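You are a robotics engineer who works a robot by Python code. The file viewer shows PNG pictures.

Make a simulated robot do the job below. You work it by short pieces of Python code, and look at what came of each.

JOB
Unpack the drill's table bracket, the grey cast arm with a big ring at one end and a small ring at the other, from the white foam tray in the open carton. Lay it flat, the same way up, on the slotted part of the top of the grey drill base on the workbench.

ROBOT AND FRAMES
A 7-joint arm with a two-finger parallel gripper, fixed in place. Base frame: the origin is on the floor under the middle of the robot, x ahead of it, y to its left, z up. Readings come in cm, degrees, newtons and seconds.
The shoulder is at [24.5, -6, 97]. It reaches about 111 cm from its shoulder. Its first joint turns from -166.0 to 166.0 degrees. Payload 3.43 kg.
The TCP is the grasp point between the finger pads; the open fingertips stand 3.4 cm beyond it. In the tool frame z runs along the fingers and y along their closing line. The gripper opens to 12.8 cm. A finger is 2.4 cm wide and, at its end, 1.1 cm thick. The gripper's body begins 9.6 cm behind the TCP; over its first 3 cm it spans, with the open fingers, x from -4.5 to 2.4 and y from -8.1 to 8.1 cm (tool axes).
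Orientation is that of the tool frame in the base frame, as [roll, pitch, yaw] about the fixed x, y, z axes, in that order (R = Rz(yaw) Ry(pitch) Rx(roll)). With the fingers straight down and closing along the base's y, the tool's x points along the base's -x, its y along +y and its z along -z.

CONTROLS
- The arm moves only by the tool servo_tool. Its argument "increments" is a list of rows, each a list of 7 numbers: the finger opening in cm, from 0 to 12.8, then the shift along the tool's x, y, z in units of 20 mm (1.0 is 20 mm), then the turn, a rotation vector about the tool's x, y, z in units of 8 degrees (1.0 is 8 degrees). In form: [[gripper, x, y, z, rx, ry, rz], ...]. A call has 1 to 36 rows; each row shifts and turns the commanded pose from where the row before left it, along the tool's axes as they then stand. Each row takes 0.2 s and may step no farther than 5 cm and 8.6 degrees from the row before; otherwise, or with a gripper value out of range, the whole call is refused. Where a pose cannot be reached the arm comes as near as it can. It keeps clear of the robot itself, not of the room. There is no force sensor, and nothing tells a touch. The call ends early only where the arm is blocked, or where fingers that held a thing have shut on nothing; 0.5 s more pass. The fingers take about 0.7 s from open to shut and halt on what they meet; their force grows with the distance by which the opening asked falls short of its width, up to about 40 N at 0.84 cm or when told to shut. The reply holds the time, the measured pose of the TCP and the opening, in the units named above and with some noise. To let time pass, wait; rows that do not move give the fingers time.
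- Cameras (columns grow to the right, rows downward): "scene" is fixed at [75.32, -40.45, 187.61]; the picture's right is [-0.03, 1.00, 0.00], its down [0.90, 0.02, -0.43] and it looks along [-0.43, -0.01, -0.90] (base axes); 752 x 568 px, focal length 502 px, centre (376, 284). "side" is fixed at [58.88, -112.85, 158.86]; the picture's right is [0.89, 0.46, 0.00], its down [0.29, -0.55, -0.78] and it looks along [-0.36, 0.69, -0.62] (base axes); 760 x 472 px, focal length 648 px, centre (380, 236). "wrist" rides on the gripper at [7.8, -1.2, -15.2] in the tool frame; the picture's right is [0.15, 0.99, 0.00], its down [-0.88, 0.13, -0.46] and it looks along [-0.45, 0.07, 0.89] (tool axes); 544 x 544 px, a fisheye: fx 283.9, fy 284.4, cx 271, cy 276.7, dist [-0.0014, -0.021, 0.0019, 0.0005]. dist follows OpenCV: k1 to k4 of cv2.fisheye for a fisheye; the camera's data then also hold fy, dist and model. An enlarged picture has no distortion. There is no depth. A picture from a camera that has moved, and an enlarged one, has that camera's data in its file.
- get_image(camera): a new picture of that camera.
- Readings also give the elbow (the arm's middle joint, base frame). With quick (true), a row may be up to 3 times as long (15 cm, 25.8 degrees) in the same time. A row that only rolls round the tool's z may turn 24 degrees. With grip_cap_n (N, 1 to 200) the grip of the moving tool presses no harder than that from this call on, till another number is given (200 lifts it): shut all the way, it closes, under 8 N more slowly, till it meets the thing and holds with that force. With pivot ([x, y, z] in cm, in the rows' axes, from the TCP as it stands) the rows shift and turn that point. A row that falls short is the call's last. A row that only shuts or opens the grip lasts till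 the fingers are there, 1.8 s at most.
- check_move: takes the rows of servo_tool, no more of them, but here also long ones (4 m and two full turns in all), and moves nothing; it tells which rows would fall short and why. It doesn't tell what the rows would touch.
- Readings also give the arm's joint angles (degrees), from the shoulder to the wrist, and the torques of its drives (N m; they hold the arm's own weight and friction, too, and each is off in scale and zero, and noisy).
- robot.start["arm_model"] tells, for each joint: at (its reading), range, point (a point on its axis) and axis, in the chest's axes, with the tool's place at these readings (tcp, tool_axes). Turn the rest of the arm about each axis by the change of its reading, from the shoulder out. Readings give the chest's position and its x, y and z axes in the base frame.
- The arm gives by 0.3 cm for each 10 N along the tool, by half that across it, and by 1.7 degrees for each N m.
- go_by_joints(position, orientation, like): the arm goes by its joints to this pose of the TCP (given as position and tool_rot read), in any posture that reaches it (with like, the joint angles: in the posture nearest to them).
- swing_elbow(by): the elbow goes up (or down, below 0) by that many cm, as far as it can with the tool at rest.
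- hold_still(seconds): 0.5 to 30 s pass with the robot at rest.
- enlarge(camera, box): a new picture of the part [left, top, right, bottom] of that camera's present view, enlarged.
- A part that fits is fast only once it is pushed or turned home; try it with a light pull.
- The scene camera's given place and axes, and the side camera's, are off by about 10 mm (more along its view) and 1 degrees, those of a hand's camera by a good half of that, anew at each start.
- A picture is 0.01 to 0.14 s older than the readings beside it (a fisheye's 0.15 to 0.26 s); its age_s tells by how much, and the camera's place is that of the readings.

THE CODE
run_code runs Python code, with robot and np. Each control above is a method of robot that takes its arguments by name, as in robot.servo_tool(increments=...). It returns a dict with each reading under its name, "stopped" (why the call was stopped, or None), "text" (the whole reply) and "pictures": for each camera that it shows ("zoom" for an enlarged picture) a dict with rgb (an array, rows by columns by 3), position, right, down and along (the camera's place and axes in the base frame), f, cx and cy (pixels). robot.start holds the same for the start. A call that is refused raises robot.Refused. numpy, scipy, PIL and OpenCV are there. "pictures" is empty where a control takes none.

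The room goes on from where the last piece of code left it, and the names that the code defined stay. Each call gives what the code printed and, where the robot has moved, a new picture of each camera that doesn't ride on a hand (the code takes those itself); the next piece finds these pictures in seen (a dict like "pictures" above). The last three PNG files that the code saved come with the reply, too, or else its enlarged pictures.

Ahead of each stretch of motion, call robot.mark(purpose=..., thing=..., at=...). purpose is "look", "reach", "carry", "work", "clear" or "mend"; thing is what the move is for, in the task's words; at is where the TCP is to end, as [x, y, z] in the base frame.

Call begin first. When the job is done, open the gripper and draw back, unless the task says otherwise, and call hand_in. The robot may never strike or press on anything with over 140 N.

Request:
begin()

```text
The code runs in /workdir/runs/start0.
time_s: 0.0
position: [39.2, -36.24, 124.87]
tool_rot: [-179.9, 0.0, 180.0]
width: 12.83
joint angles: [60.2, -14.0, -7.2, 98.0, -10.2, 95.7, -57.1]
joint torques: [-0.06, -6.17, 0.22, -12.04, -0.04, -0.01, 0.02]
elbow: [20.53, -0.14, 142.25]
chest position: [25.91, 0.04, 96.57]
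chest axes: [[0.9999, 0.0, -0.0136], [0.0, 1.0, 0.0], [0.0136, 0.0, 0.9999]]
at 0 s; pictures: scene, side
```

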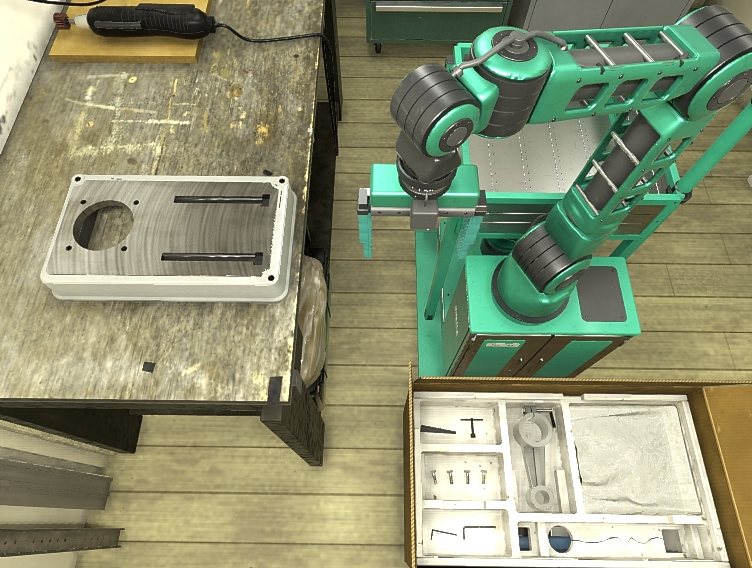

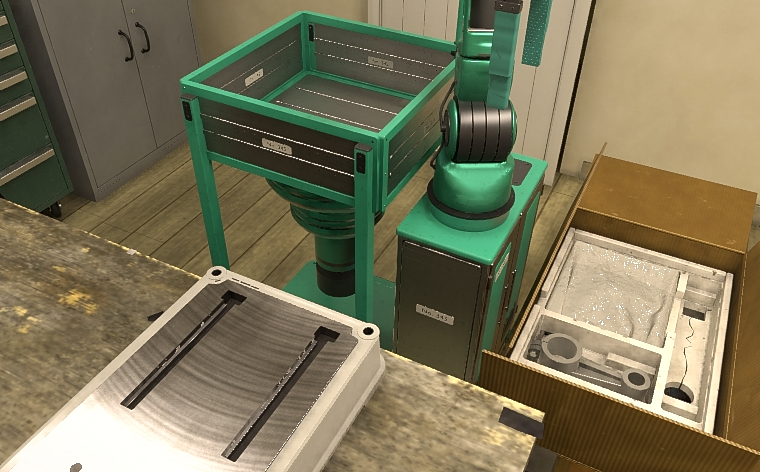

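```python
from PIL import Image
import json
print(robot.start.keys())
print(robot.start['arm_model'])
for k,v in robot.start['pictures'].items():
    print(k,{a:b for a,b in v.items() if a!='rgb'})
z1=robot.enlarge(camera='scene',box=[480,390,610,520])
z2=robot.enlarge(camera='side',box=[510,290,680,420])
w=robot.get_image(camera='wrist')
Image.fromarray(z1['pictures']['zoom']['rgb']).save('z1.png')
Image.fromarray(z2['pictures']['zoom']['rgb']).save('z2.png')
Image.fromarray(w['pictures']['wrist']['rgb']).save('w0.png')
for r in (z1,z2,w):
    for k,v in r['pictures'].items():
        print(k,v['rgb'].shape,{a:b for a,b in v.items() if a!='rgb'})
```

```text
dict_keys(['stopped', 'text', 'time_s', 'position', 'tool_rot', 'width', 'joint angles', 'joint torques', 'elbow', 'chest position', 'chest axes', 'pictures', 'arm_model'])
{'at': [60.24, -13.97, -7.22, 97.95, -10.24, 95.72, -57.09], 'range': [[-164.0, 164.0], [-84.0, 118.0], [-147.0, 147.0], [2.0, 147.0], [-84.0, 84.0], [-115.0, 115.0], [-172.0, 172.0]], 'point': [[-1.12, -6.0, -14.65], [-1.33, -6.0, 0.35], [-3.14, -3.13, 13.59], [-5.88, -0.16, 45.51], [5.88, -29.02, 53.06], [10.52, -36.22, 54.05], [10.71, -36.22, 47.05]], 'axis': [[0.0136, 0.0, -0.9999], [0.868, 0.4964, 0.0118], [-0.1331, 0.2096, 0.9687], [0.9213, 0.3865, 0.0429], [0.0812, -0.0834, -0.9932], [0.839, 0.5436, 0.023], [0.0273, 0.0002, -0.9996]], 'slides': [False, False, False, False, False, False, False], 'tcp': [11.2, -36.22, 28.96], 'tool_axes': [[-0.9996, -0.0004, -0.0273], [-0.0004, 1.0, 0.0002], [0.0273, 0.0002, -0.9996]]}
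scene {'position': array([ 75.32, -40.45, 187.61]), 'right': array([-0.0273,  0.9996,  0.    ]), 'down': array([ 0.9034,  0.0246, -0.4282]), 'along': array([-0.428 , -0.0117, -0.9037]), 'f': 501.8, 'cx': 376.0, 'cy': 284.0, 'age_s': 0.086}
wrist {'position': array([ 31.5 , -37.3 , 140.14]), 'right': array([-0.1468,  0.9892, -0.002 ]), 'down': array([0.8799, 0.1315, 0.4566]), 'along': array([ 0.452 ,  0.0653, -0.8896]), 'f': 283.9, 'cx': 271.0, 'cy': 276.7, 'fy': 284.4, 'dist': array([-0.0014, -0.021 ,  0.0019,  0.0005]), 'model': 'fisheye', 'age_s': 0.243}
side {'position': array([  58.88, -112.85,  158.86]), 'right': array([0.8872, 0.4614, 0.    ]), 'down': array([ 0.2883, -0.5545, -0.7807]), 'along': array([-0.3602,  0.6926, -0.625 ]), 'f': 648.4, 'cx': 380.0, 'cy': 236.0, 'age_s': 0.071}
zoom (568, 752, 3) {'position': array([ 75.32, -40.45, 187.61]), 'right': array([-0.0273,  0.9996,  0.    ]), 'down': array([ 0.9034,  0.0246, -0.4282]), 'along': array([-0.428 , -0.0117, -0.9037]), 'f': 2192.3, 'cx': -362.4, 'cy': -463.1, 'age_s': 0.086}
zoom (472, 760, 3) {'position': array([  58.88, -112.85,  158.86]), 'right': array([0.8872, 0.4614, 0.    ]), 'down': array([ 0.2883, -0.5545, -0.7807]), 'along': array([-0.3602,  0.6926, -0.625 ]), 'f': 2354.2, 'cx': -400.6, 'cy': -196.1, 'age_s': 0.071}
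wrist (544, 544, 3) {'position': array([ 31.5 , -37.3 , 140.14]), 'right': array([-0.1468,  0.9892, -0.002 ]), 'down': array([0.8799, 0.1315, 0.4566]), 'along': array([ 0.452 ,  0.0653, -0.8896]), 'f': 283.9, 'cx': 271.0, 'cy': 276.7, 'fy': 284.4, 'dist': array([-0.0014, -0.021 ,  0.0019,  0.0005]), 'model': 'fisheye', 'age_s': 0.243}
at 0 s; pictures: z1.png, z2.png, w0.png
```

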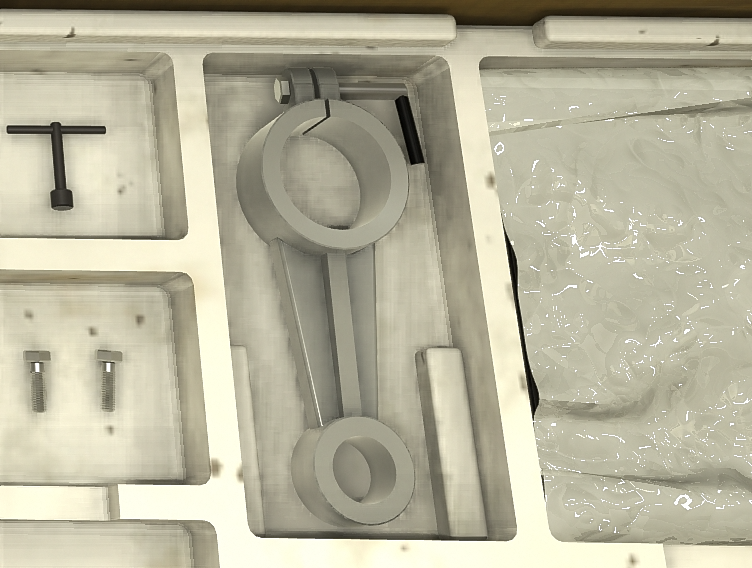

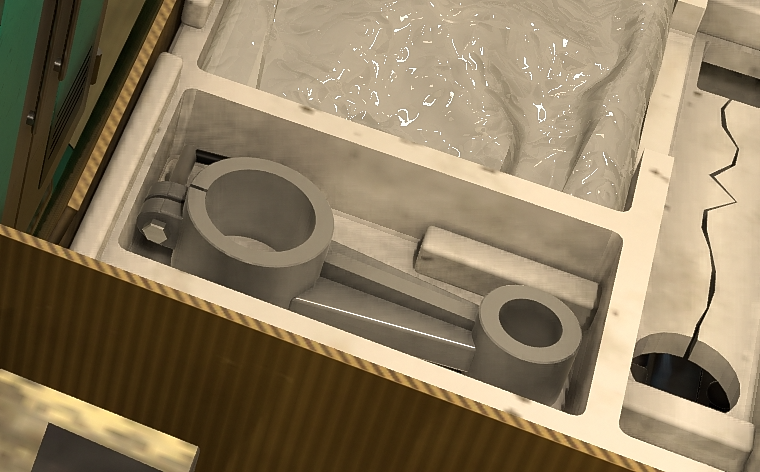

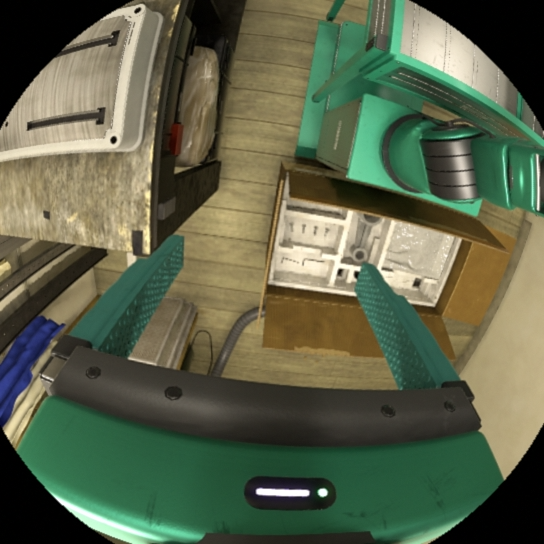

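```python
import cv2
from scipy.spatial.transform import Rotation as Rot
def ray(p,u,v):
    if p.get('model')=='fisheye':
        K=np.array([[p['f'],0,p['cx']],[0,p['fy'],p['cy']],[0,0,1.]])
        xy=cv2.fisheye.undistortPoints(np.array([[[u,v]]],float),K,np.array(p['dist'],float))[0,0]
    else:
        xy=np.array([(u-p['cx'])/p['f'],(v-p['cy'])/p['f']])
    d=np.array(p['along'])+xy[0]*np.array(p['right'])+xy[1]*np.array(p['down'])
    return np.array(p['position'],float),d/np.linalg.norm(d)
def tri(*rs):
    A=np.zeros((3,3));b=np.zeros(3)
    for o,d in rs:
        M=np.eye(3)-np.outer(d,d);A+=M;b+=M@o
    x=np.linalg.solve(A,b)
    return x.round(2),[round(float(np.linalg.norm(np.cross(x-o,d))),2) for o,d in rs]
def atz(p,u,v,z):
    o,d=ray(p,u,v);return (o+d*(z-o[2])/d[2]).round(2)
def proj(p,X):
    X=np.atleast_2d(np.array(X,float))-p['position']
    c=np.stack([X@p['right'],X@p['down'],X@p['along']],1)
    if p.get('model')=='fisheye':
        K=np.array([[p['f'],0,p['cx']],[0,p['fy'],p['cy']],[0,0,1.]])
        return cv2.fisheye.distortPoints((c[:,:2]/c[:,2:])[None],K,np.array(p['dist'],float))[0]
    return c[:,:2]/c[:,2:]*p['f']+[p['cx'],p['cy']]
Z1=z1['pictures']['zoom'];Z2=z2['pictures']['zoom'];W0=w['pictures']['wrist']
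print('big',tri(ray(Z1,335,175),ray(Z2,260,211)))
print('small',tri(ray(Z1,364,470),ray(Z2,530,324)))
print('slit outer',tri(ray(Z1,327,100),ray(Z2,189,187)))
print('pocket corner +x+y',tri(ray(Z1,517,541),ray(Z2,625,233)))
print('pocket corner -x+y',tri(ray(Z1,448,56),ray(Z2,186,86)))
print('pocket corner +x-y',tri(ray(Z1,249,537),ray(Z2,583,417)))
print('pocket corner -x-y',tri(ray(Z1,203,53),ray(Z2,116,246)))
z3=robot.enlarge(camera='scene',box=[30,140,310,330]);Z3=z3['pictures']['zoom']
z4=robot.enlarge(camera='side',box=[60,250,400,472]);Z4=z4['pictures']['zoom']
z5=robot.enlarge(camera='wrist',box=[320,190,410,290]);Z5=z5['pictures']['zoom']
for n,Z in (('z3',Z3),('z4',Z4),('z5',Z5)): Image.fromarray(Z['rgb']).save(n+'.png')
```

```text
big (array([49.07,  6.46, 33.9 ]), [0.28, 0.28])
small (array([67.65,  6.89, 31.92]), [0.14, 0.14])
slit outer (array([44.  ,  6.5 , 33.74]), [0.27, 0.27])
pocket corner +x+y (array([71.72, 15.2 , 34.86]), [0.1, 0.1])
pocket corner -x+y (array([41.07, 14.8 , 35.02]), [0.21, 0.21])
pocket corner +x-y (array([71.89, -1.65, 34.5 ]), [0.16, 0.16])
pocket corner -x-y (array([41.24, -2.1 , 34.87]), [0.26, 0.26])
at 0 s; pictures: z3.png, z4.png, z5.png
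```

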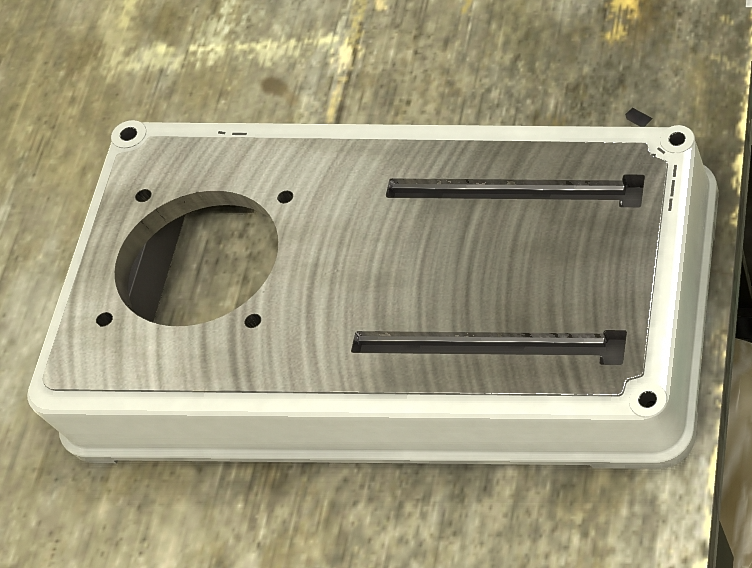

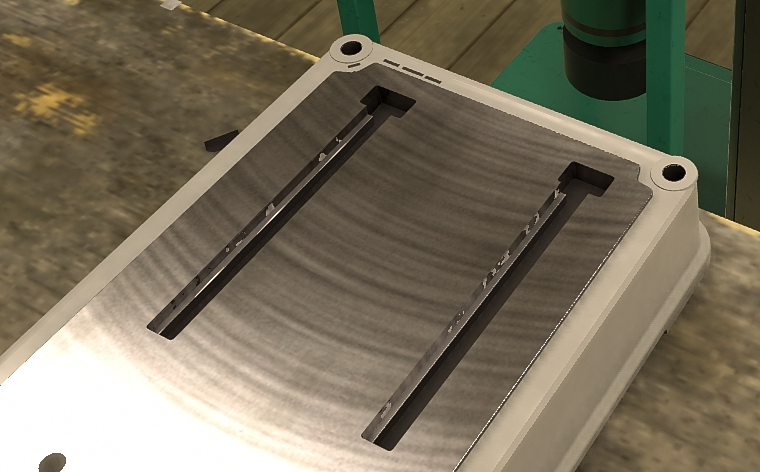

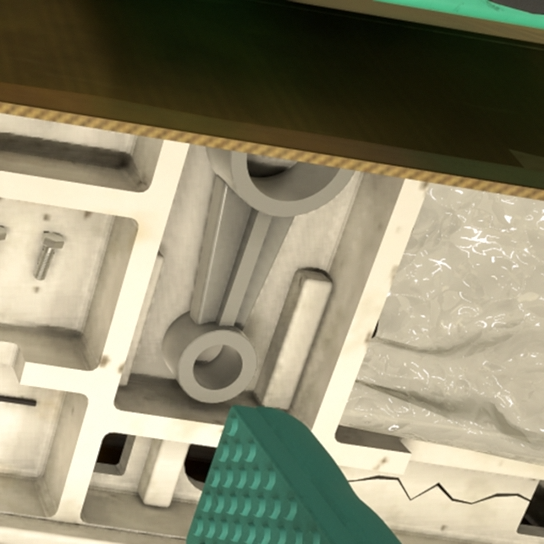

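```python
print('small 3 views',tri(ray(Z1,364,470),ray(Z2,530,324),ray(Z5,217,365)))
print('hole -x',tri(ray(Z3,677,138),ray(Z4,351,47)))
print('hole +x',tri(ray(Z3,648,399),ray(Z4,674,172)))
print('slot1 far end a',tri(ray(Z3,391,178),ray(Z4,146,327)))
print('slot1 far end b',tri(ray(Z3,386,198),ray(Z4,171,340)))
print('slot2 far end a',tri(ray(Z3,356,331),ray(Z4,361,436)))
print('slot2 far end b',tri(ray(Z3,351,353),ray(Z4,390,451)))
print('slot1 T a',tri(ray(Z3,645,175),ray(Z4,377,85)))
print('slot1 T b',tri(ray(Z3,641,207),ray(Z4,417,101)))
print('slot2 T a',tri(ray(Z3,627,330),ray(Z4,572,161)))
print('slot2 T b',tri(ray(Z3,623,365),ray(Z4,616,179)))
print('bolt hole',tri(ray(Z3,286,197),ray(Z4,52,463)))
S0=robot.start['pictures']['scene'];D0=robot.start['pictures']['side']
z6=robot.enlarge(camera='scene',box=[390,330,752,568]);Z6=z6['pictures']['zoom']
z7=robot.enlarge(camera='side',box=[440,130,760,472]);Z7=z7['pictures']['zoom']
z8=robot.enlarge(camera='wrist',box=[240,130,520,380]);Z8=z8['pictures']['zoom']
for n,Z in (('z6',Z6),('z7',Z7),('z8',Z8)): Image.fromarray(Z['rgb']).save(n+'.png')
```

```text
small 3 views (array([68.22,  5.29, 34.87]), [0.7, 1.2, 1.22])
hole -x (array([  7.46, -63.08,  97.58]), [0.5, 0.5])
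hole +x (array([ 31.37, -62.68,  97.21]), [0.31, 0.31])
slot1 far end a (array([ 11.88, -85.89,  97.38]), [0.53, 0.53])
slot1 far end b (array([ 13.76, -85.92,  97.4 ]), [0.59, 0.59])
slot2 far end a (array([ 26.07, -85.75,  97.23]), [0.43, 0.43])
slot2 far end b (array([ 27.91, -85.75,  97.2 ]), [0.47, 0.47])
slot1 T a (array([ 11.27, -65.24,  97.64]), [0.48, 0.48])
slot1 T b (array([ 14.36, -65.2 ,  97.58]), [0.45, 0.45])
slot2 T a (array([ 25.6 , -64.93,  97.43]), [0.36, 0.36])
slot2 T b (array([ 28.61, -64.88,  97.33]), [0.32, 0.32])
bolt hole (array([ 13.84, -94.02,  97.36]), [0.62, 0.62])
at 0 s; pictures: z6.png, z7.png, z8.png
```

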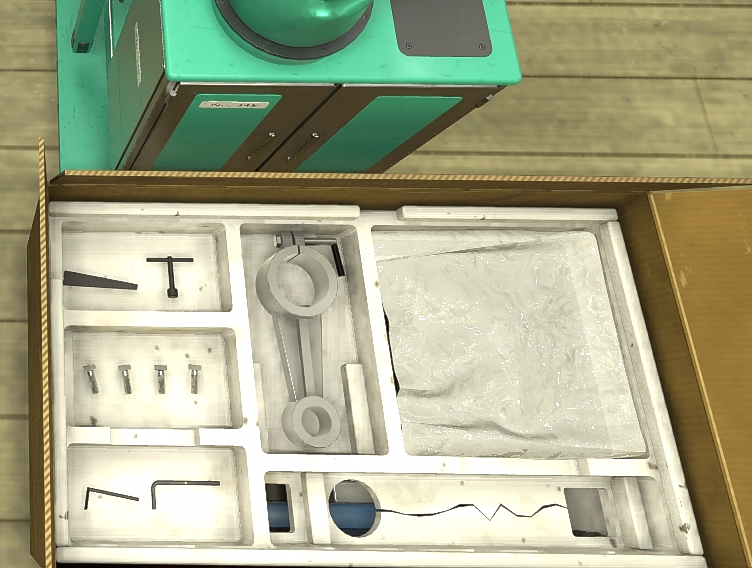

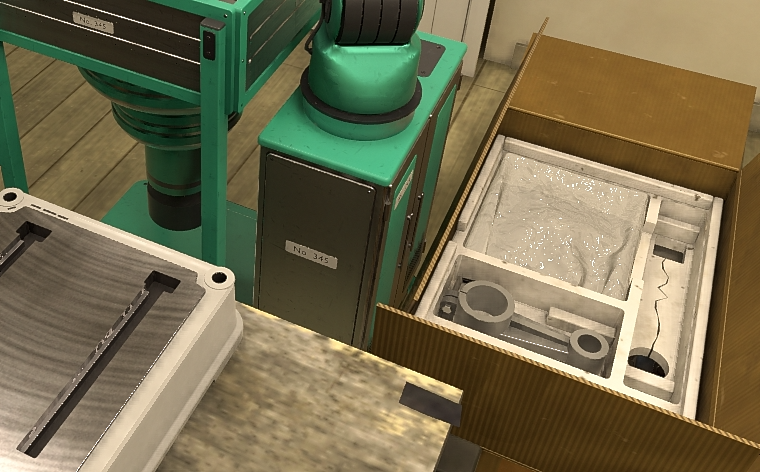

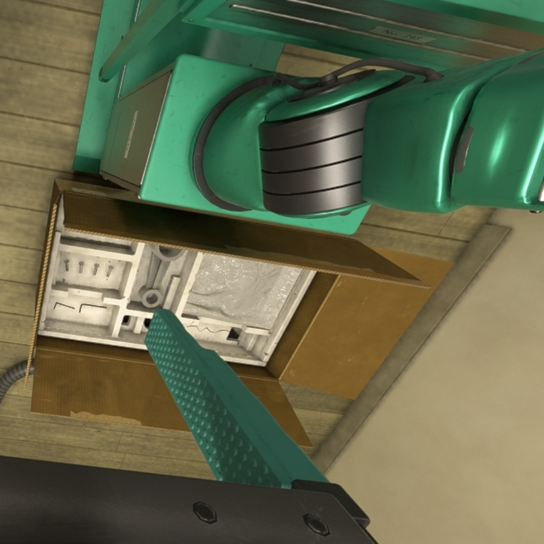

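```python
print('near flap -y top',tri(ray(Z6,66,172),ray(Z8,65,228)))
print('near flap +y top',tri(ray(Z7,548,17),ray(Z8,431,287)))
print('side flap -x top',tri(ray(Z6,41,138),ray(Z7,376,303)),tri(ray(Z6,41,138),ray(Z7,376,303),ray(Z8,55,205)))
print('pedestal corner',tri(ray(Z6,166,80),ray(Z7,388,184)),tri(ray(Z6,520,82),ray(Z7,466,44)))
print('carton corner -x+y',tri(ray(Z6,648,193),ray(Z7,507,106)))
for z in (55,60,65,70): print(z,atz(Z6,300,175,z),atz(Z8,170,244,z),atz(Z7,700,430,z))
z1=robot.enlarge(camera='scene',box=[495,398,575,462]);ZA=z1['pictures']['zoom']
z2=robot.enlarge(camera='side',box=[525,318,660,402]);ZB=z2['pictures']['zoom']
z3=robot.enlarge(camera='scene',box=[495,440,580,520]);ZC=z3['pictures']['zoom']
for n,Z in (('za',ZA),('zb',ZB),('zc',ZC)): Image.fromarray(Z['rgb']).save(n+'.png')
```

```text
near flap -y top (array([ 44.35, -30.63,  71.51]), [0.11, 0.11])
near flap +y top (array([43.95, 45.73, 72.81]), [1.06, 1.06])
side flap -x top (array([ 38.89, -33.07,  67.72]), [0.41, 0.41]) (array([ 39.7 , -33.45,  68.96]), [0.26, 1.09, 1.02])
pedestal corner (array([ 34.57, -19.55,  76.66]), [0.29, 0.29]) (array([34.11, 19.78, 77.54]), [0.23, 0.23])
carton corner -x+y (array([38.68, 51.05, 46.24]), [0.32, 0.32])
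55 [39.51  1.11 55.  ] [47.45 -2.53 55.  ] [ 81.69 -22.83  55.  ]
60 [40.86 -0.46 60.  ] [46.51 -4.57 60.  ] [ 80.59 -27.16  60.  ]
65 [42.21 -2.03 65.  ] [45.57 -6.61 65.  ] [ 79.49 -31.5   65.  ]
70 [43.56 -3.59 70.  ] [44.64 -8.65 70.  ] [ 78.39 -35.83  70.  ]
at 0 s; pictures: za.png, zb.png, zc.png
```

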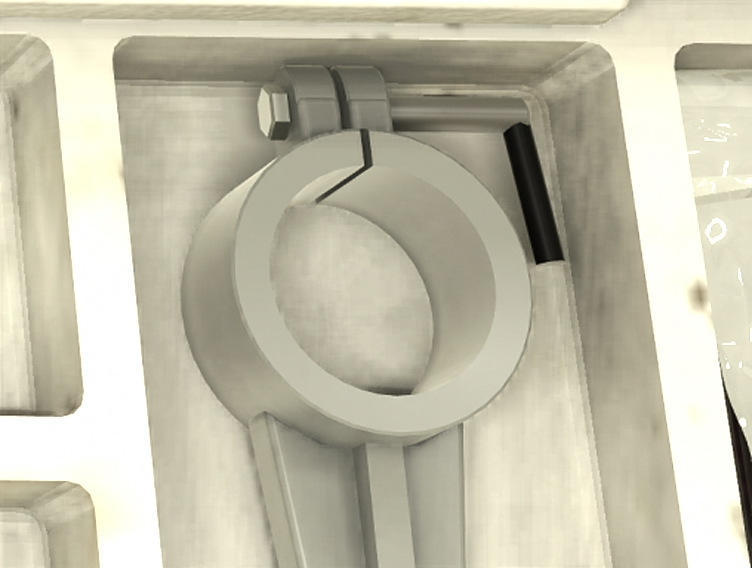

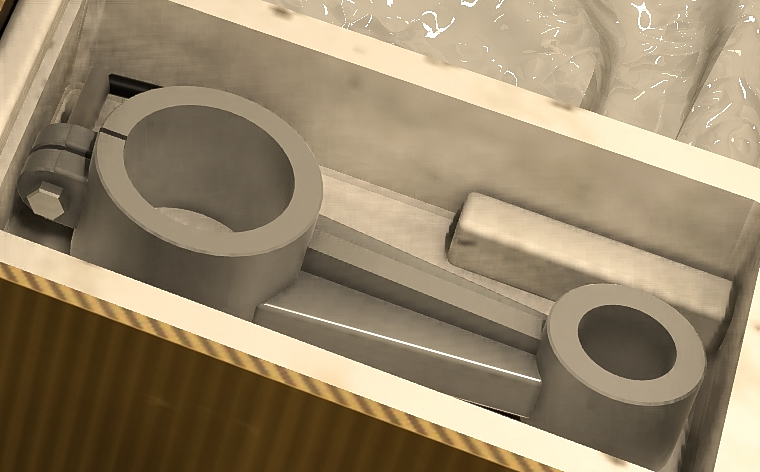

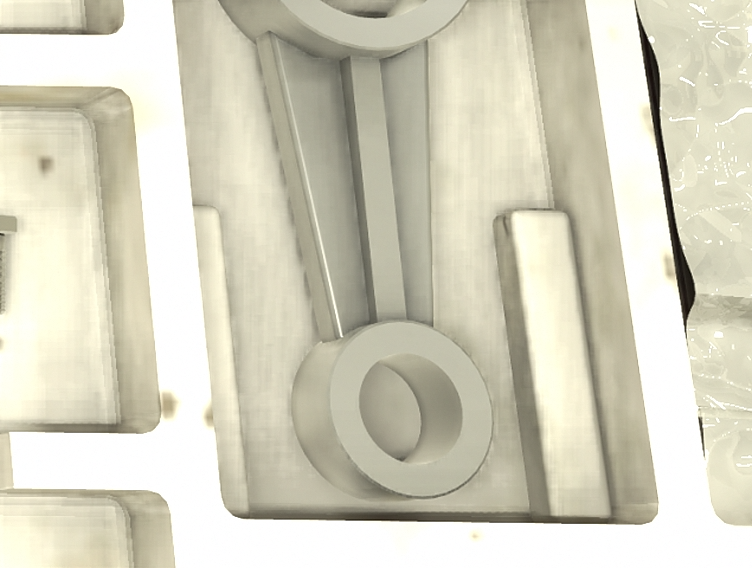

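```python
print('rib big end -y top',tri(ray(ZA,366,444),ray(ZB,308,248)))
print('rib small end -y',tri(ray(ZC,377,322),ray(ZB,540,339)))
print('rib small end +y',tri(ray(ZC,406,320),ray(ZB,546,316)))
print('web -y top big',tri(ray(ZC,272,35),ray(ZB,258,305)))
print('web -y top small',tri(ray(ZC,338,340),ray(ZB,539,383)))
print('web -y bottom small',tri(ray(ZC,320,340),ray(ZB,528,417)))
print('bolt head',tri(ray(ZA,267,112),ray(ZB,45,204)))
print('handle start',tri(ray(ZA,516,126),ray(ZB,110,82)))
print('block top corner',tri(ray(ZC,512,211),ray(ZB,458,222)))
print('block bottom corner',tri(ray(ZC,494,217),ray(ZB,448,262)))
def fitc(P):
    P=np.array(P)[:,:2];A=np.c_[2*P,np.ones(len(P))];s=np.linalg.lstsq(A,(P**2).sum(1),rcond=None)[0]
    r=np.sqrt(s[2]+s[0]**2+s[1]**2);return s[:2].round(2),round(r,2),np.abs(np.linalg.norm(P-s[:2],axis=1)-r).max().round(2)
print('big outer',fitc([atz(ZA,u,v,33.9) for u,v in [(365,130),(234,262),(531,300),(395,433),(270,377),(480,180)]]))
print('big inner',fitc([atz(ZA,u,v,33.9) for u,v in [(370,165),(270,268),(496,295),(392,396)]]))
print('big outer B',fitc([atz(ZB,u,v,33.9) for u,v in [(195,86),(95,160),(323,183),(225,256)]]))
print('small outer',fitc([atz(ZC,u,v,31.9) for u,v in [(400,320),(329,395),(492,420),(420,496)]]))
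print('small inner',fitc([atz(ZC,u,v,31.9) for u,v in [(404,353),(359,400),(462,415),(417,463)]]))
for z in (26,27,27.5,28,29):
    print(z,'big inner bottom',[round(float(np.linalg.norm(atz(ZA,u,v,z)[:2]-[49.07,6.46])),2) for u,v in [(318,203),(390,238),(433,320),(420,378)]],
     'small',[round(float(np.linalg.norm(atz(ZC,u,v,z)[:2]-[67.65,6.89])),2) for u,v in [(380,361),(410,383),(423,422),(410,453)]])
for n,(u,v),z in [('web+y big',(428,40),30.2),('web+y small',(433,325),30.2),('web-y big',(270,35),30.2),('web-y small',(335,340),30.2),('rib big -y',(351,58),32),('rib big +y',(379,58),32),('handle end',(0,0),30)]:
    print(n,atz(ZC,u,v,z))
print(atz(ZA,549,262,30.5))
```

```text
rib big end -y top (array([54.02,  6.01, 31.74]), [0.2, 0.2])
rib small end -y (array([64.33,  6.18, 31.11]), [0.19, 0.19])
rib small end +y (array([64.26,  7.25, 31.5 ]), [0.17, 0.17])
web -y top big (array([52.88,  3.33, 29.96]), [0.3, 0.3])
web -y top small (array([64.9 ,  4.91, 29.77]), [0.26, 0.26])
web -y bottom small (array([64.87,  4.76, 27.62]), [0.17, 0.17])
bolt head (array([42.72,  4.13, 30.54]), [0.3, 0.3])
handle start (array([43.14, 12.63, 30.84]), [0.19, 0.19])
block top corner (array([59.7 , 12.76, 29.58]), [0.23, 0.23])
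block bottom corner (array([59.76, 12.91, 26.7 ]), [0.15, 0.15])
big outer (array([49.23,  6.39]), np.float64(5.0), np.float64(0.16))
big inner (array([49.19,  6.46]), np.float64(3.77), np.float64(0.01))
big outer B (array([48.78,  6.57]), np.float64(5.05), np.float64(0.01))
small outer (array([67.73,  6.9 ]), np.float64(3.25), np.float64(0.01))
small inner (array([67.75,  6.9 ]), np.float64(2.05), np.float64(0.01))
26 big inner bottom [3.83, 3.88, 4.03, 3.96] small [2.09, 2.21, 2.29, 2.21]
27 big inner bottom [3.63, 3.54, 3.72, 3.79] small [1.96, 1.92, 1.99, 2.04]
27.5 big inner bottom [3.54, 3.37, 3.58, 3.7] small [1.9, 1.78, 1.85, 1.97]
28 big inner bottom [3.45, 3.2, 3.43, 3.64] small [1.85, 1.64, 1.7, 1.9]
29 big inner bottom [3.3, 2.85, 3.14, 3.52] small [1.8, 1.38, 1.43, 1.8]
web+y big [53.23  9.8  30.2 ]
web+y small [64.5  8.7 30.2]
web-y big [53.21  3.12 30.2 ]
web-y small [65.19  4.61 30.2 ]
rib big -y [54.3   5.92 32.  ]
rib big +y [54.27  7.09 32.  ]
handle end [52.06 -8.2  30.  ]
[47.87 13.28 30.5 ]
at 0 s; pictures: none, as the robot has not moved
```

```python
def Rm(rpy): return Rot.from_euler('xyz',rpy,degrees=True)
def down(yaw): return Rm([180,0,180+yaw])
def bez(P,n=400):
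    from math import comb
    P=np.array(P,float);k=len(P)-1;t=np.linspace(0,1,n)[:,None]
    return sum(comb(k,i)*t**i*(1-t)**(k-i)*P[i] for i in range(k+1))
def profile(n,a=3,b=3):
    i=np.arange(n)+0.5
    v=np.minimum(1,np.minimum(i/a if a else 9,(n-i)/b if b else 9));return np.cumsum(v)/v.sum()
def along(C,s):
    L=np.r_[0,np.cumsum(np.linalg.norm(np.diff(C,axis=0),axis=1))]
    return np.stack([np.interp(np.array(s)*L[-1],L,C[:,k]) for k in range(3)],1),L[-1]
def mkrows(p,R,Ps,Rs,ws):
    rows=[];p=np.array(p,float)
    for q,Q,w_ in zip(Ps,Rs,ws):
        rows.append([float(w_)]+list(map(float,R.inv().apply(q-p)/2))+list(map(float,(R.inv()*Q).as_rotvec(degrees=True)/8)))
        p,R=q,Q
    return rows
def slerp(R0,R1,s):
    rv=(R1*R0.inv()).as_rotvec();return [Rot.from_rotvec(rv*x)*R0 for x in s]
def show(r):
    for k in ('stopped','time_s','position','tool_rot','width','joint angles','joint torques','elbow'): print(k,r.get(k))
p0=np.array(robot.start['position']);R0=Rm(robot.start['tool_rot'])
C=bez([p0,[55,-26,121],[67,6.3,96],[60,6.3,55]])
s=profile(24,3,4);Ps,L=along(C,s);print(L,np.linalg.norm(np.diff(Ps,axis=0),axis=1).max())
R1=down(1.3)
rows1=mkrows(p0,R0,Ps,slerp(R0,R1,s),np.interp(s,[0,.35,.75,1],[12.8,12.8,9.4,9.4]))
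print(Ps.round(1))
print(robot.check_move(increments=rows1)['text'])
# whole way down
C2=bez([Ps[-1],[58,6.3,45],[55.3,6.5,42],[55.3,6.5,31]]);s2=profile(10);P2,_=along(C2,s2)
print(robot.check_move(increments=rows1+mkrows(Ps[-1],R1,P2,[R1]*10,[9.4]*10))['text'])
zh=robot.enlarge(camera='scene',box=[330,110,520,280])
```

```text
92.09681259882377 4.4917631267326374
[[ 3.980e+01 -3.580e+01  1.247e+02]
 [ 4.150e+01 -3.450e+01  1.241e+02]
 [ 4.420e+01 -3.220e+01  1.229e+02]
 [ 4.700e+01 -2.920e+01  1.210e+02]
 [ 4.940e+01 -2.620e+01  1.188e+02]
 [ 5.160e+01 -2.310e+01  1.163e+02]
 [ 5.350e+01 -2.010e+01  1.136e+02]
 [ 5.520e+01 -1.710e+01  1.107e+02]
 [ 5.670e+01 -1.420e+01  1.076e+02]
 [ 5.800e+01 -1.150e+01  1.043e+02]
 [ 5.910e+01 -8.800e+00  1.008e+02]
 [ 6.000e+01 -6.400e+00  9.720e+01]
 [ 6.080e+01 -4.100e+00  9.340e+01]
 [ 6.140e+01 -2.000e+00  8.950e+01]
 [ 6.180e+01 -1.000e-01  8.540e+01]
 [ 6.200e+01  1.600e+00  8.130e+01]
 [ 6.200e+01  3.000e+00  7.700e+01]
 [ 6.190e+01  4.200e+00  7.270e+01]
 [ 6.170e+01  5.100e+00  6.830e+01]
 [ 6.130e+01  5.800e+00  6.390e+01]
 [ 6.080e+01  6.100e+00  6.000e+01]
 [ 6.040e+01  6.300e+00  5.720e+01]
 [ 6.010e+01  6.300e+00  5.560e+01]
 [ 6.000e+01  6.300e+00  5.500e+01]]
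every row is in reach
every row is in reach
at 0 s; pictures: scene, side, 016_zoom.png
```

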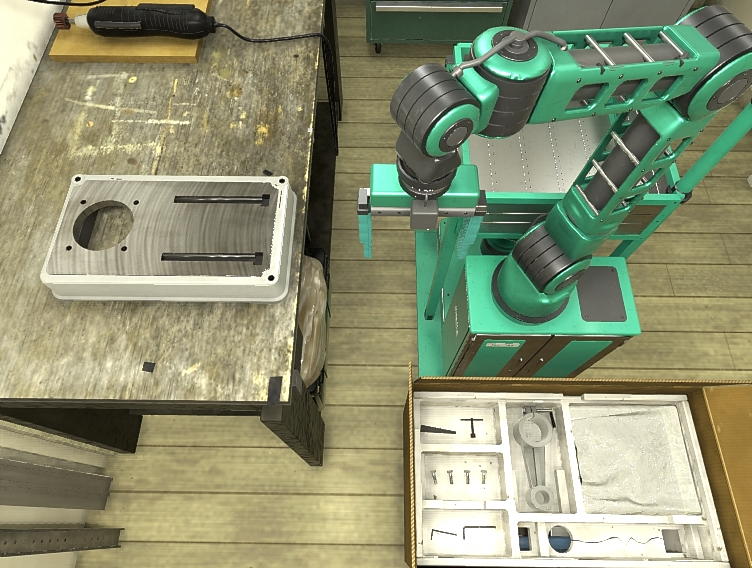

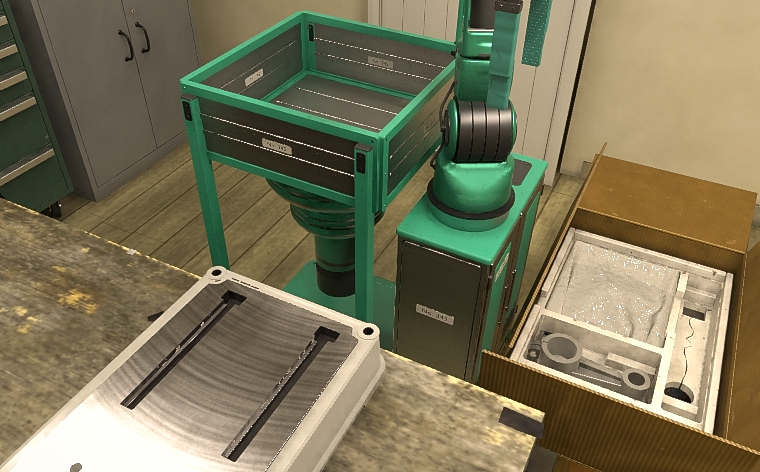

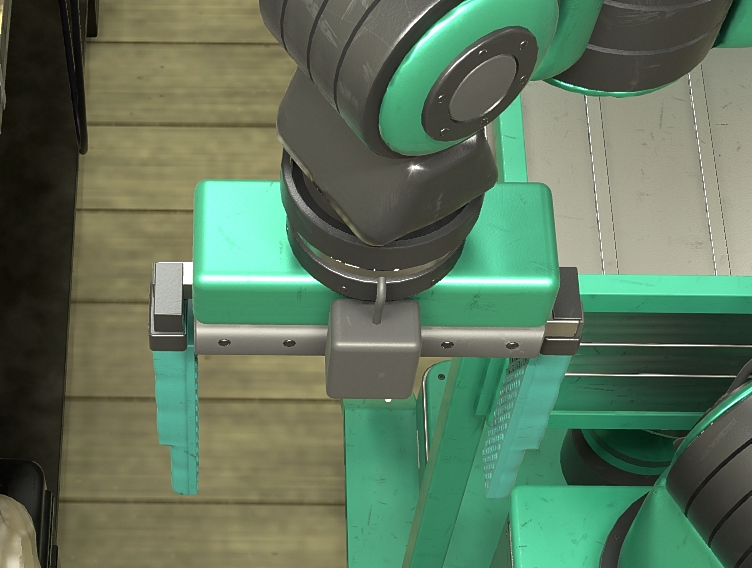

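```python
np.set_printoptions(suppress=True)
ZH=zh['pictures']['zoom']
ZH2=robot.enlarge(camera='side',box=[450,0,590,130])['pictures']['zoom']
ZW0=robot.enlarge(camera='wrist',box=[10,0,180,170])['pictures']['zoom']
robot.mark(purpose='reach',thing="table bracket",at=[55.3,6.5,31])
r=robot.servo_tool(increments=rows1);show(r)
cp,cR=Ps[-1].copy(),R1
W1=robot.get_image(camera='wrist')['pictures']['wrist']
Image.fromarray(W1['rgb']).resize((1088,1088),Image.LANCZOS).save('w1.png')
uv=proj(W1,[[41,-2,34],[41,15,34],[72,-2,34],[72,15,34]]);print(uv)
ZW1=robot.enlarge(camera='wrist',box=[int(uv[:,0].min()),int(max(0,uv[:,1].min())),int(uv[:,0].max()),int(uv[:,1].max())])['pictures']['zoom']
Image.fromarray(ZW1['rgb']).resize((1088,1088),Image.LANCZOS).save('zw1.png')
```

```text
stopped None
time_s 6.0
position [59.72, 6.39, 55.22]
tool_rot [179.8, 0.1, -178.9]
width 9.39
joint angles [-6.5, 53.7, 17.4, 136.7, 14.2, -9.7, 18.1]
joint torques [-0.34, -26.8, 2.85, 1.0, -0.06, -0.08, 0.05]
elbow [63.35, -0.19, 120.66]
[[228.72235649  53.10412124]
 [362.16163189  77.86545846]
 [200.4843608  274.04515513]
 [313.85205731 290.671626  ]]
at 6 s; pictures: scene, side, w1.png, zw1.png
```

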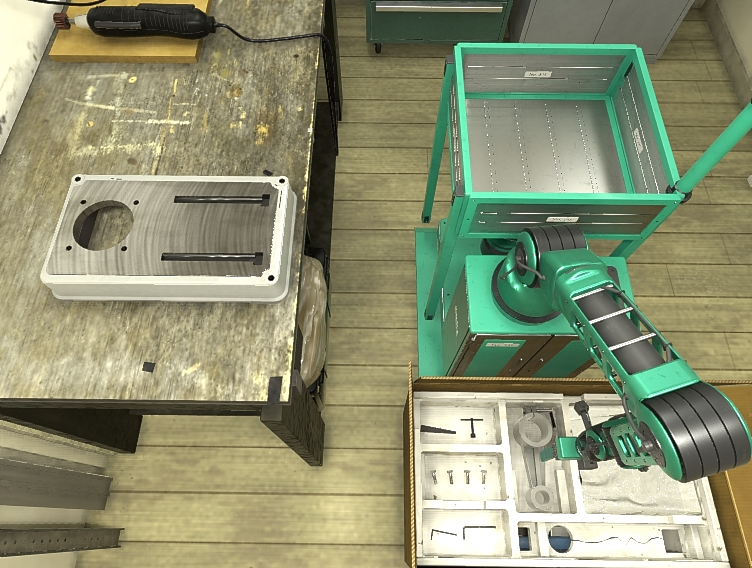

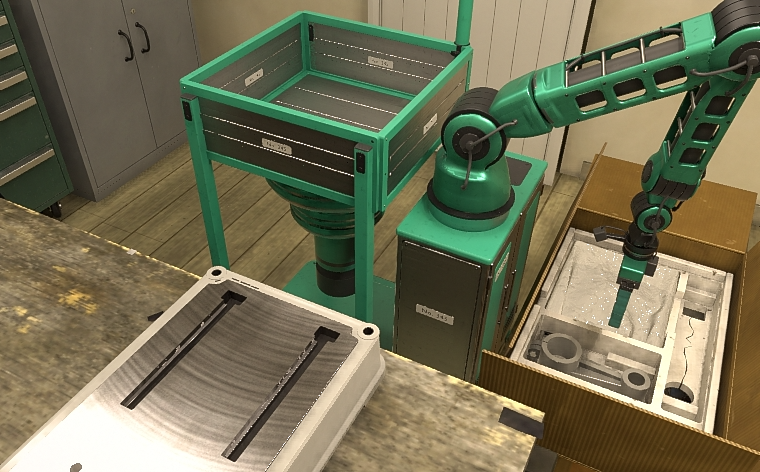

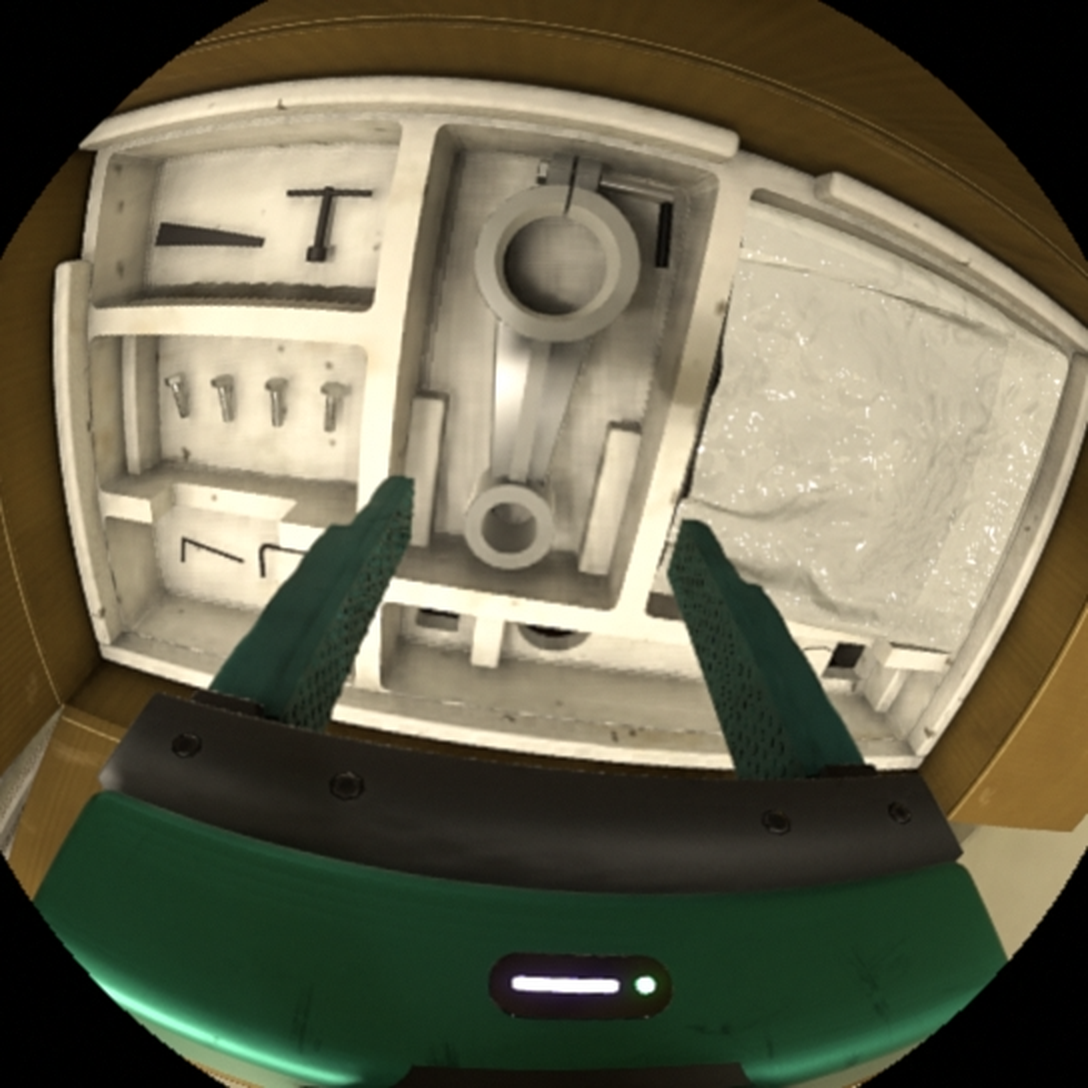

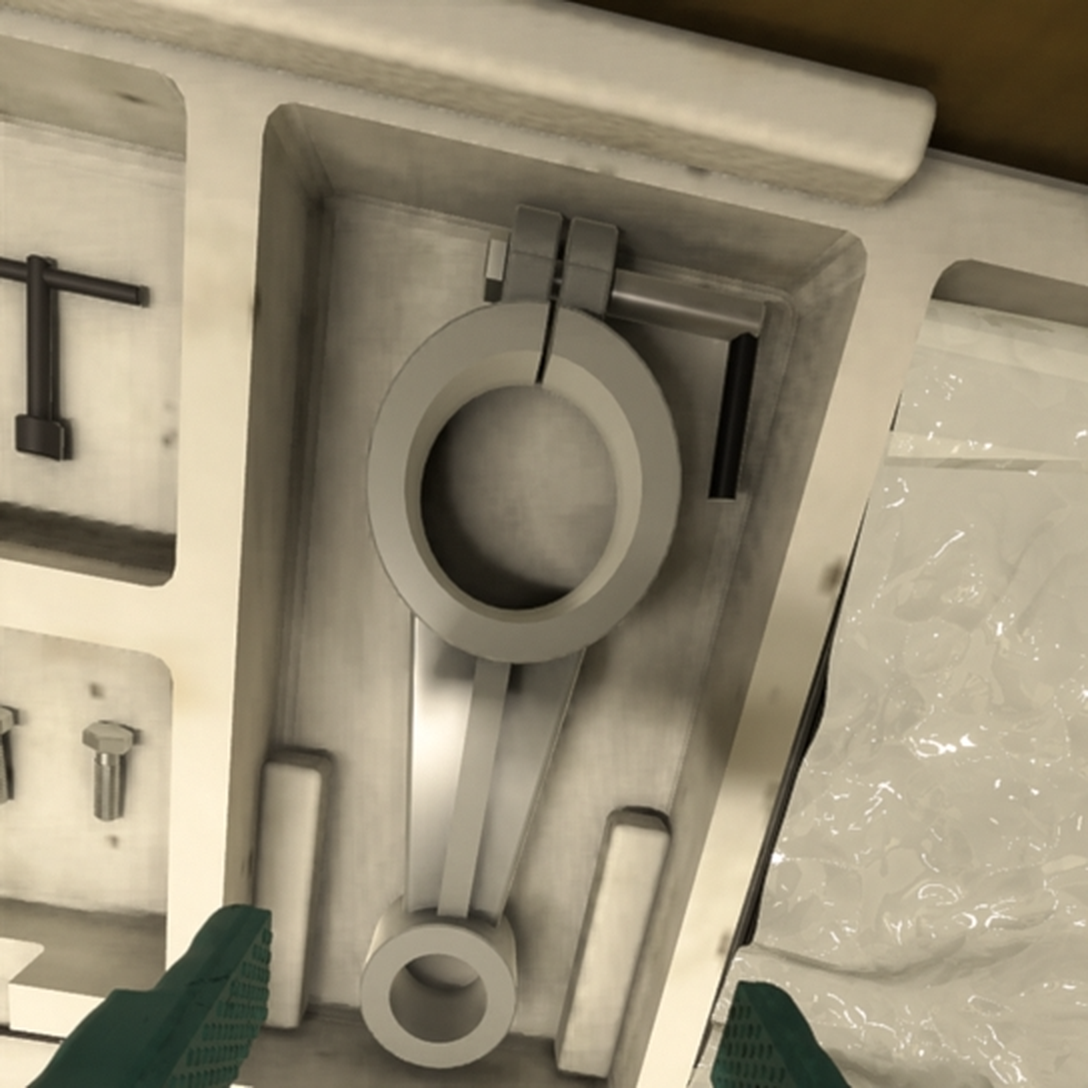

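```python
r1=r
h=lambda u,v:((u+.5)/2-.5,(v+.5)/2-.5)
bo=[(553,302),(367,485),(681,490),(515,662),(414,615),(585,648),(606,321),(500,302)]
so=[(440,924),(361,995),(515,995),(435,1067)]
for z in (32,33,34,35,36):
    print(z,fitc([atz(ZW1,*h(*q),z) for q in bo]),fitc([atz(ZW1,*h(*q),z-2) for q in so]))
print('slit',tri(ray(ZW1,*h(553,302)),ray(ZA,365,130),ray(ZB,100,130)),tri(ray(ZW1,*h(553,302)),ray(ZB,100,130)),tri(ray(ZW1,*h(553,302)),ray(ZA,365,130)))
print('small',tri(ray(ZW1,*h(438,997)),ray(Z5,217,365)),tri(ray(ZW1,*h(438,997)),ray(Z2,530,324)),tri(ray(ZW1,*h(438,997)),ray(Z1,364,470)))
def toolpts(r,pts): return np.array(r['position'])+Rm(r['tool_rot']).apply(pts)
hw=r['width']/2
tips=[[1.2,-hw,3.4],[-1.2,-hw,3.4],[1.2,-hw-1.1,3.4],[-1.2,-hw-1.1,3.4],[1.2,hw,3.4],[-1.2,hw,3.4],[1.2,hw+1.1,3.4],[-1.2,hw+1.1,3.4]]
T=toolpts(r,tips)
def draw(Z,pts,name,sc=1,col=(255,0,0)):
    im=cv2.resize(Z['rgb'].copy(),None,fx=sc,fy=sc,interpolation=cv2.INTER_CUBIC)
    for u,v in proj(Z,pts): cv2.circle(im,(int(round((u+.5)*sc-.5)),int(round((v+.5)*sc-.5))),2,col,-1)
    Image.fromarray(im).save(name)
ZS1=robot.enlarge(camera='side',box=[560,220,700,340])['pictures']['zoom'];draw(ZS1,T,'a.png')
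ZS2=robot.enlarge(camera='scene',box=[520,395,630,485])['pictures']['zoom'];draw(ZS2,T,'b.png')
ZS3=robot.enlarge(camera='wrist',box=[170,170,380,380])['pictures']['zoom'];draw(ZS3,T,'c.png',2)
print(proj(ZS1,T).round(1),proj(ZS2,T).round(1),(proj(ZS3,T)*2).round(1))
```

```text
32 (array([50.58,  5.99]), np.float64(5.46), np.float64(0.06)) (array([70.99,  5.76]), np.float64(3.57), np.float64(0.04))
33 (array([50.62,  5.96]), np.float64(5.32), np.float64(0.06)) (array([70.53,  5.74]), np.float64(3.48), np.float64(0.04))
34 (array([50.67,  5.94]), np.float64(5.18), np.float64(0.06)) (array([70.07,  5.72]), np.float64(3.39), np.float64(0.04))
35 (array([50.71,  5.91]), np.float64(5.04), np.float64(0.06)) (array([69.61,  5.71]), np.float64(3.31), np.float64(0.03))
36 (array([50.75,  5.89]), np.float64(4.9), np.float64(0.06)) (array([69.14,  5.69]), np.float64(3.22), np.float64(0.04))
slit (array([44.58,  6.05, 34.39]), [0.99, 0.3, 0.74]) (array([44.69,  5.94, 34.36]), [0.86, 0.86]) (array([45.23,  5.82, 35.81]), [0.6, 0.6])
small (array([69.6 ,  5.76, 33.68]), [0.34, 0.34]) (array([68.1 ,  5.36, 34.25]), [0.86, 0.86]) (array([68.02,  5.59, 36.25]), [0.06, 0.06])
[[313.7 411.4]
 [356.6 425. ]
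 [309.9 424.1]
 [353.1 437.8]
 [344.  308.3]
 [385.3 320.8]
 [347.4 296.8]
 [388.5 309.2]] [[162.1 378.8]
 [169.9 440.9]
 [135.1 378.6]
 [142.8 440.7]
 [392.5 380.6]
 [402.2 442.8]
 [419.5 380.8]
 [429.4 443. ]] [[213.2 313.2]
 [206.6 464.2]
 [136.6 302.3]
 [134.  454.5]
 [844.1 402.6]
 [805.2 544.5]
 [915.4 412.7]
 [873.  553.6]]
at 6 s; pictures: a.png, b.png, c.png
```

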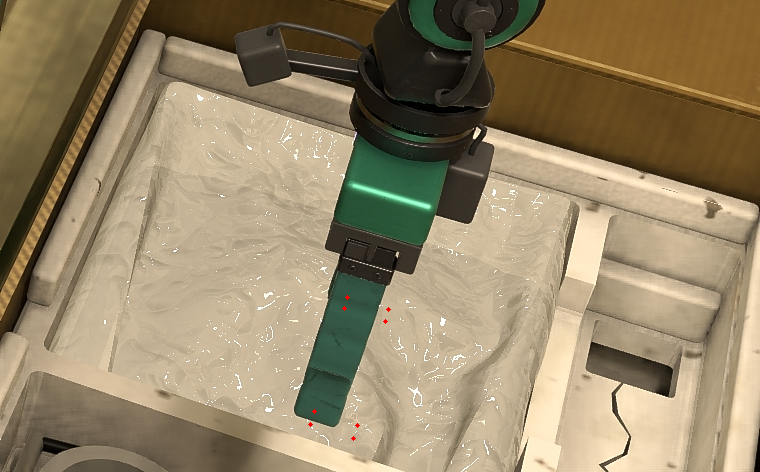

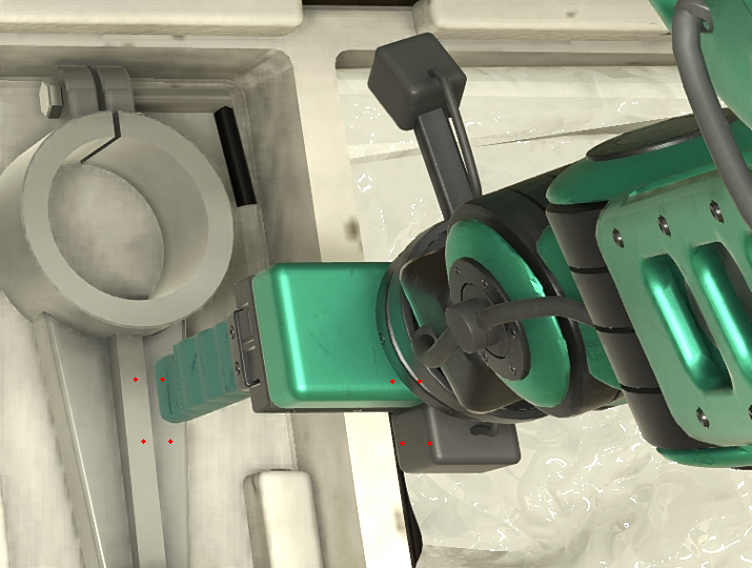

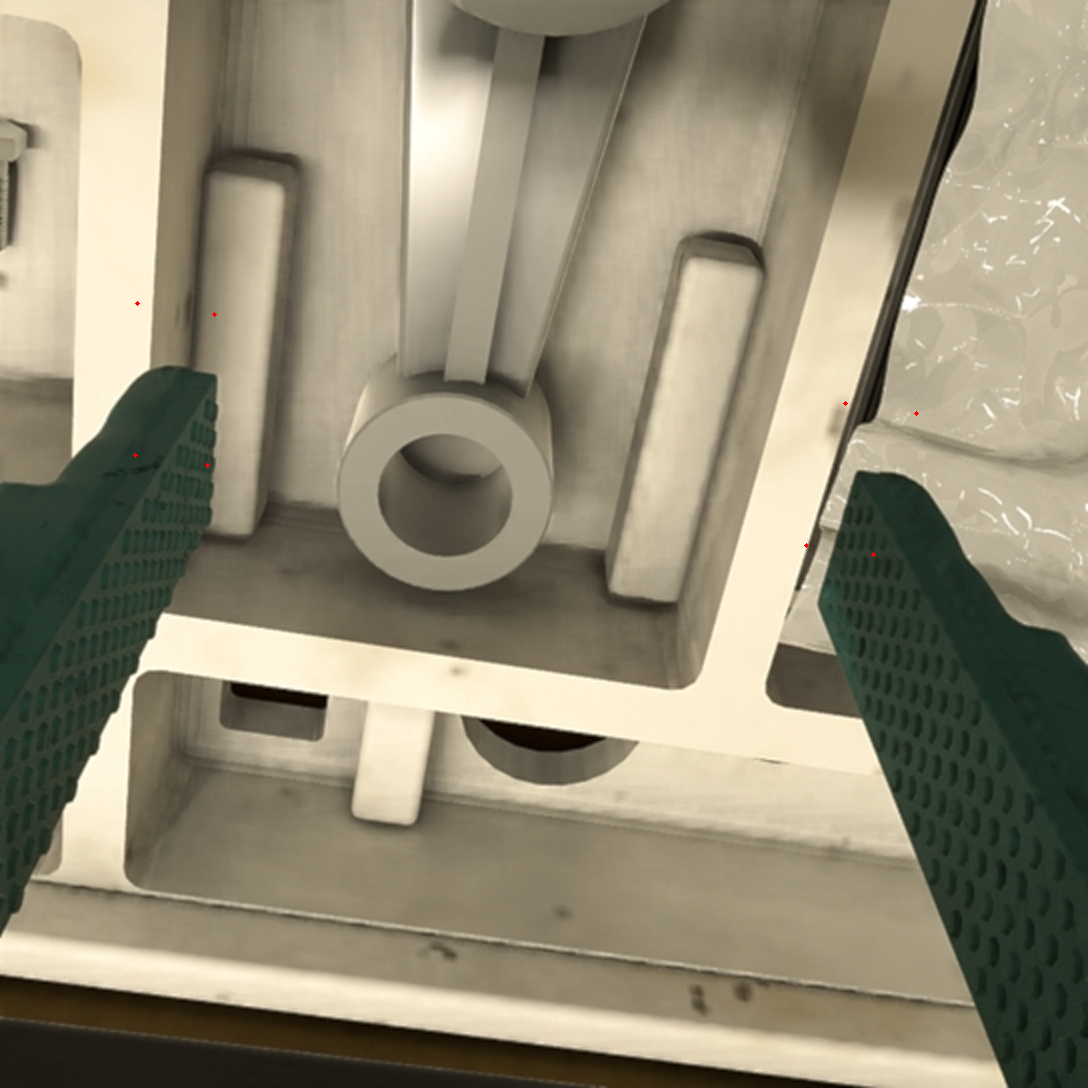

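```python
r0=robot.start
def tipsof(r):
    hw=r['width']/2
    return [[1.2,-hw,3.4],[-1.2,-hw,3.4],[1.2,-hw-1.1,3.4],[-1.2,-hw-1.1,3.4],[1.2,hw,3.4],[-1.2,hw,3.4],[1.2,hw+1.1,3.4],[-1.2,hw+1.1,3.4]]
T0=toolpts(r0,tipsof(r0))
draw(ZH2,T0,'a.png',2);draw(ZH,T0,'b.png',2);draw(ZW0,T0[:1],'c.png',2)
print((proj(ZH2,T0)*2).round(),(proj(ZH,T0)*2).round(),proj(Z5,T0).round())
```

```text
[[564. 780.]
 [701. 812.]
 [542. 808.]
 [680. 840.]
 [797. 496.]
 [922. 522.]
 [815. 475.]
 [939. 499.]] [[ 372.  921.]
 [ 368. 1015.]
 [ 323.  920.]
 [ 319. 1014.]
 [ 940.  935.]
 [ 945. 1030.]
 [ 989.  937.]
 [ 994. 1031.]] [[-675.  223.]
 [-675.  380.]
 [-755.  212.]
 [-750.  369.]
 [ 215.  349.]
 [ 169.  492.]
 [ 287.  359.]
 [ 238.  502.]]
at 6 s; pictures: a.png, b.png, c.png
```

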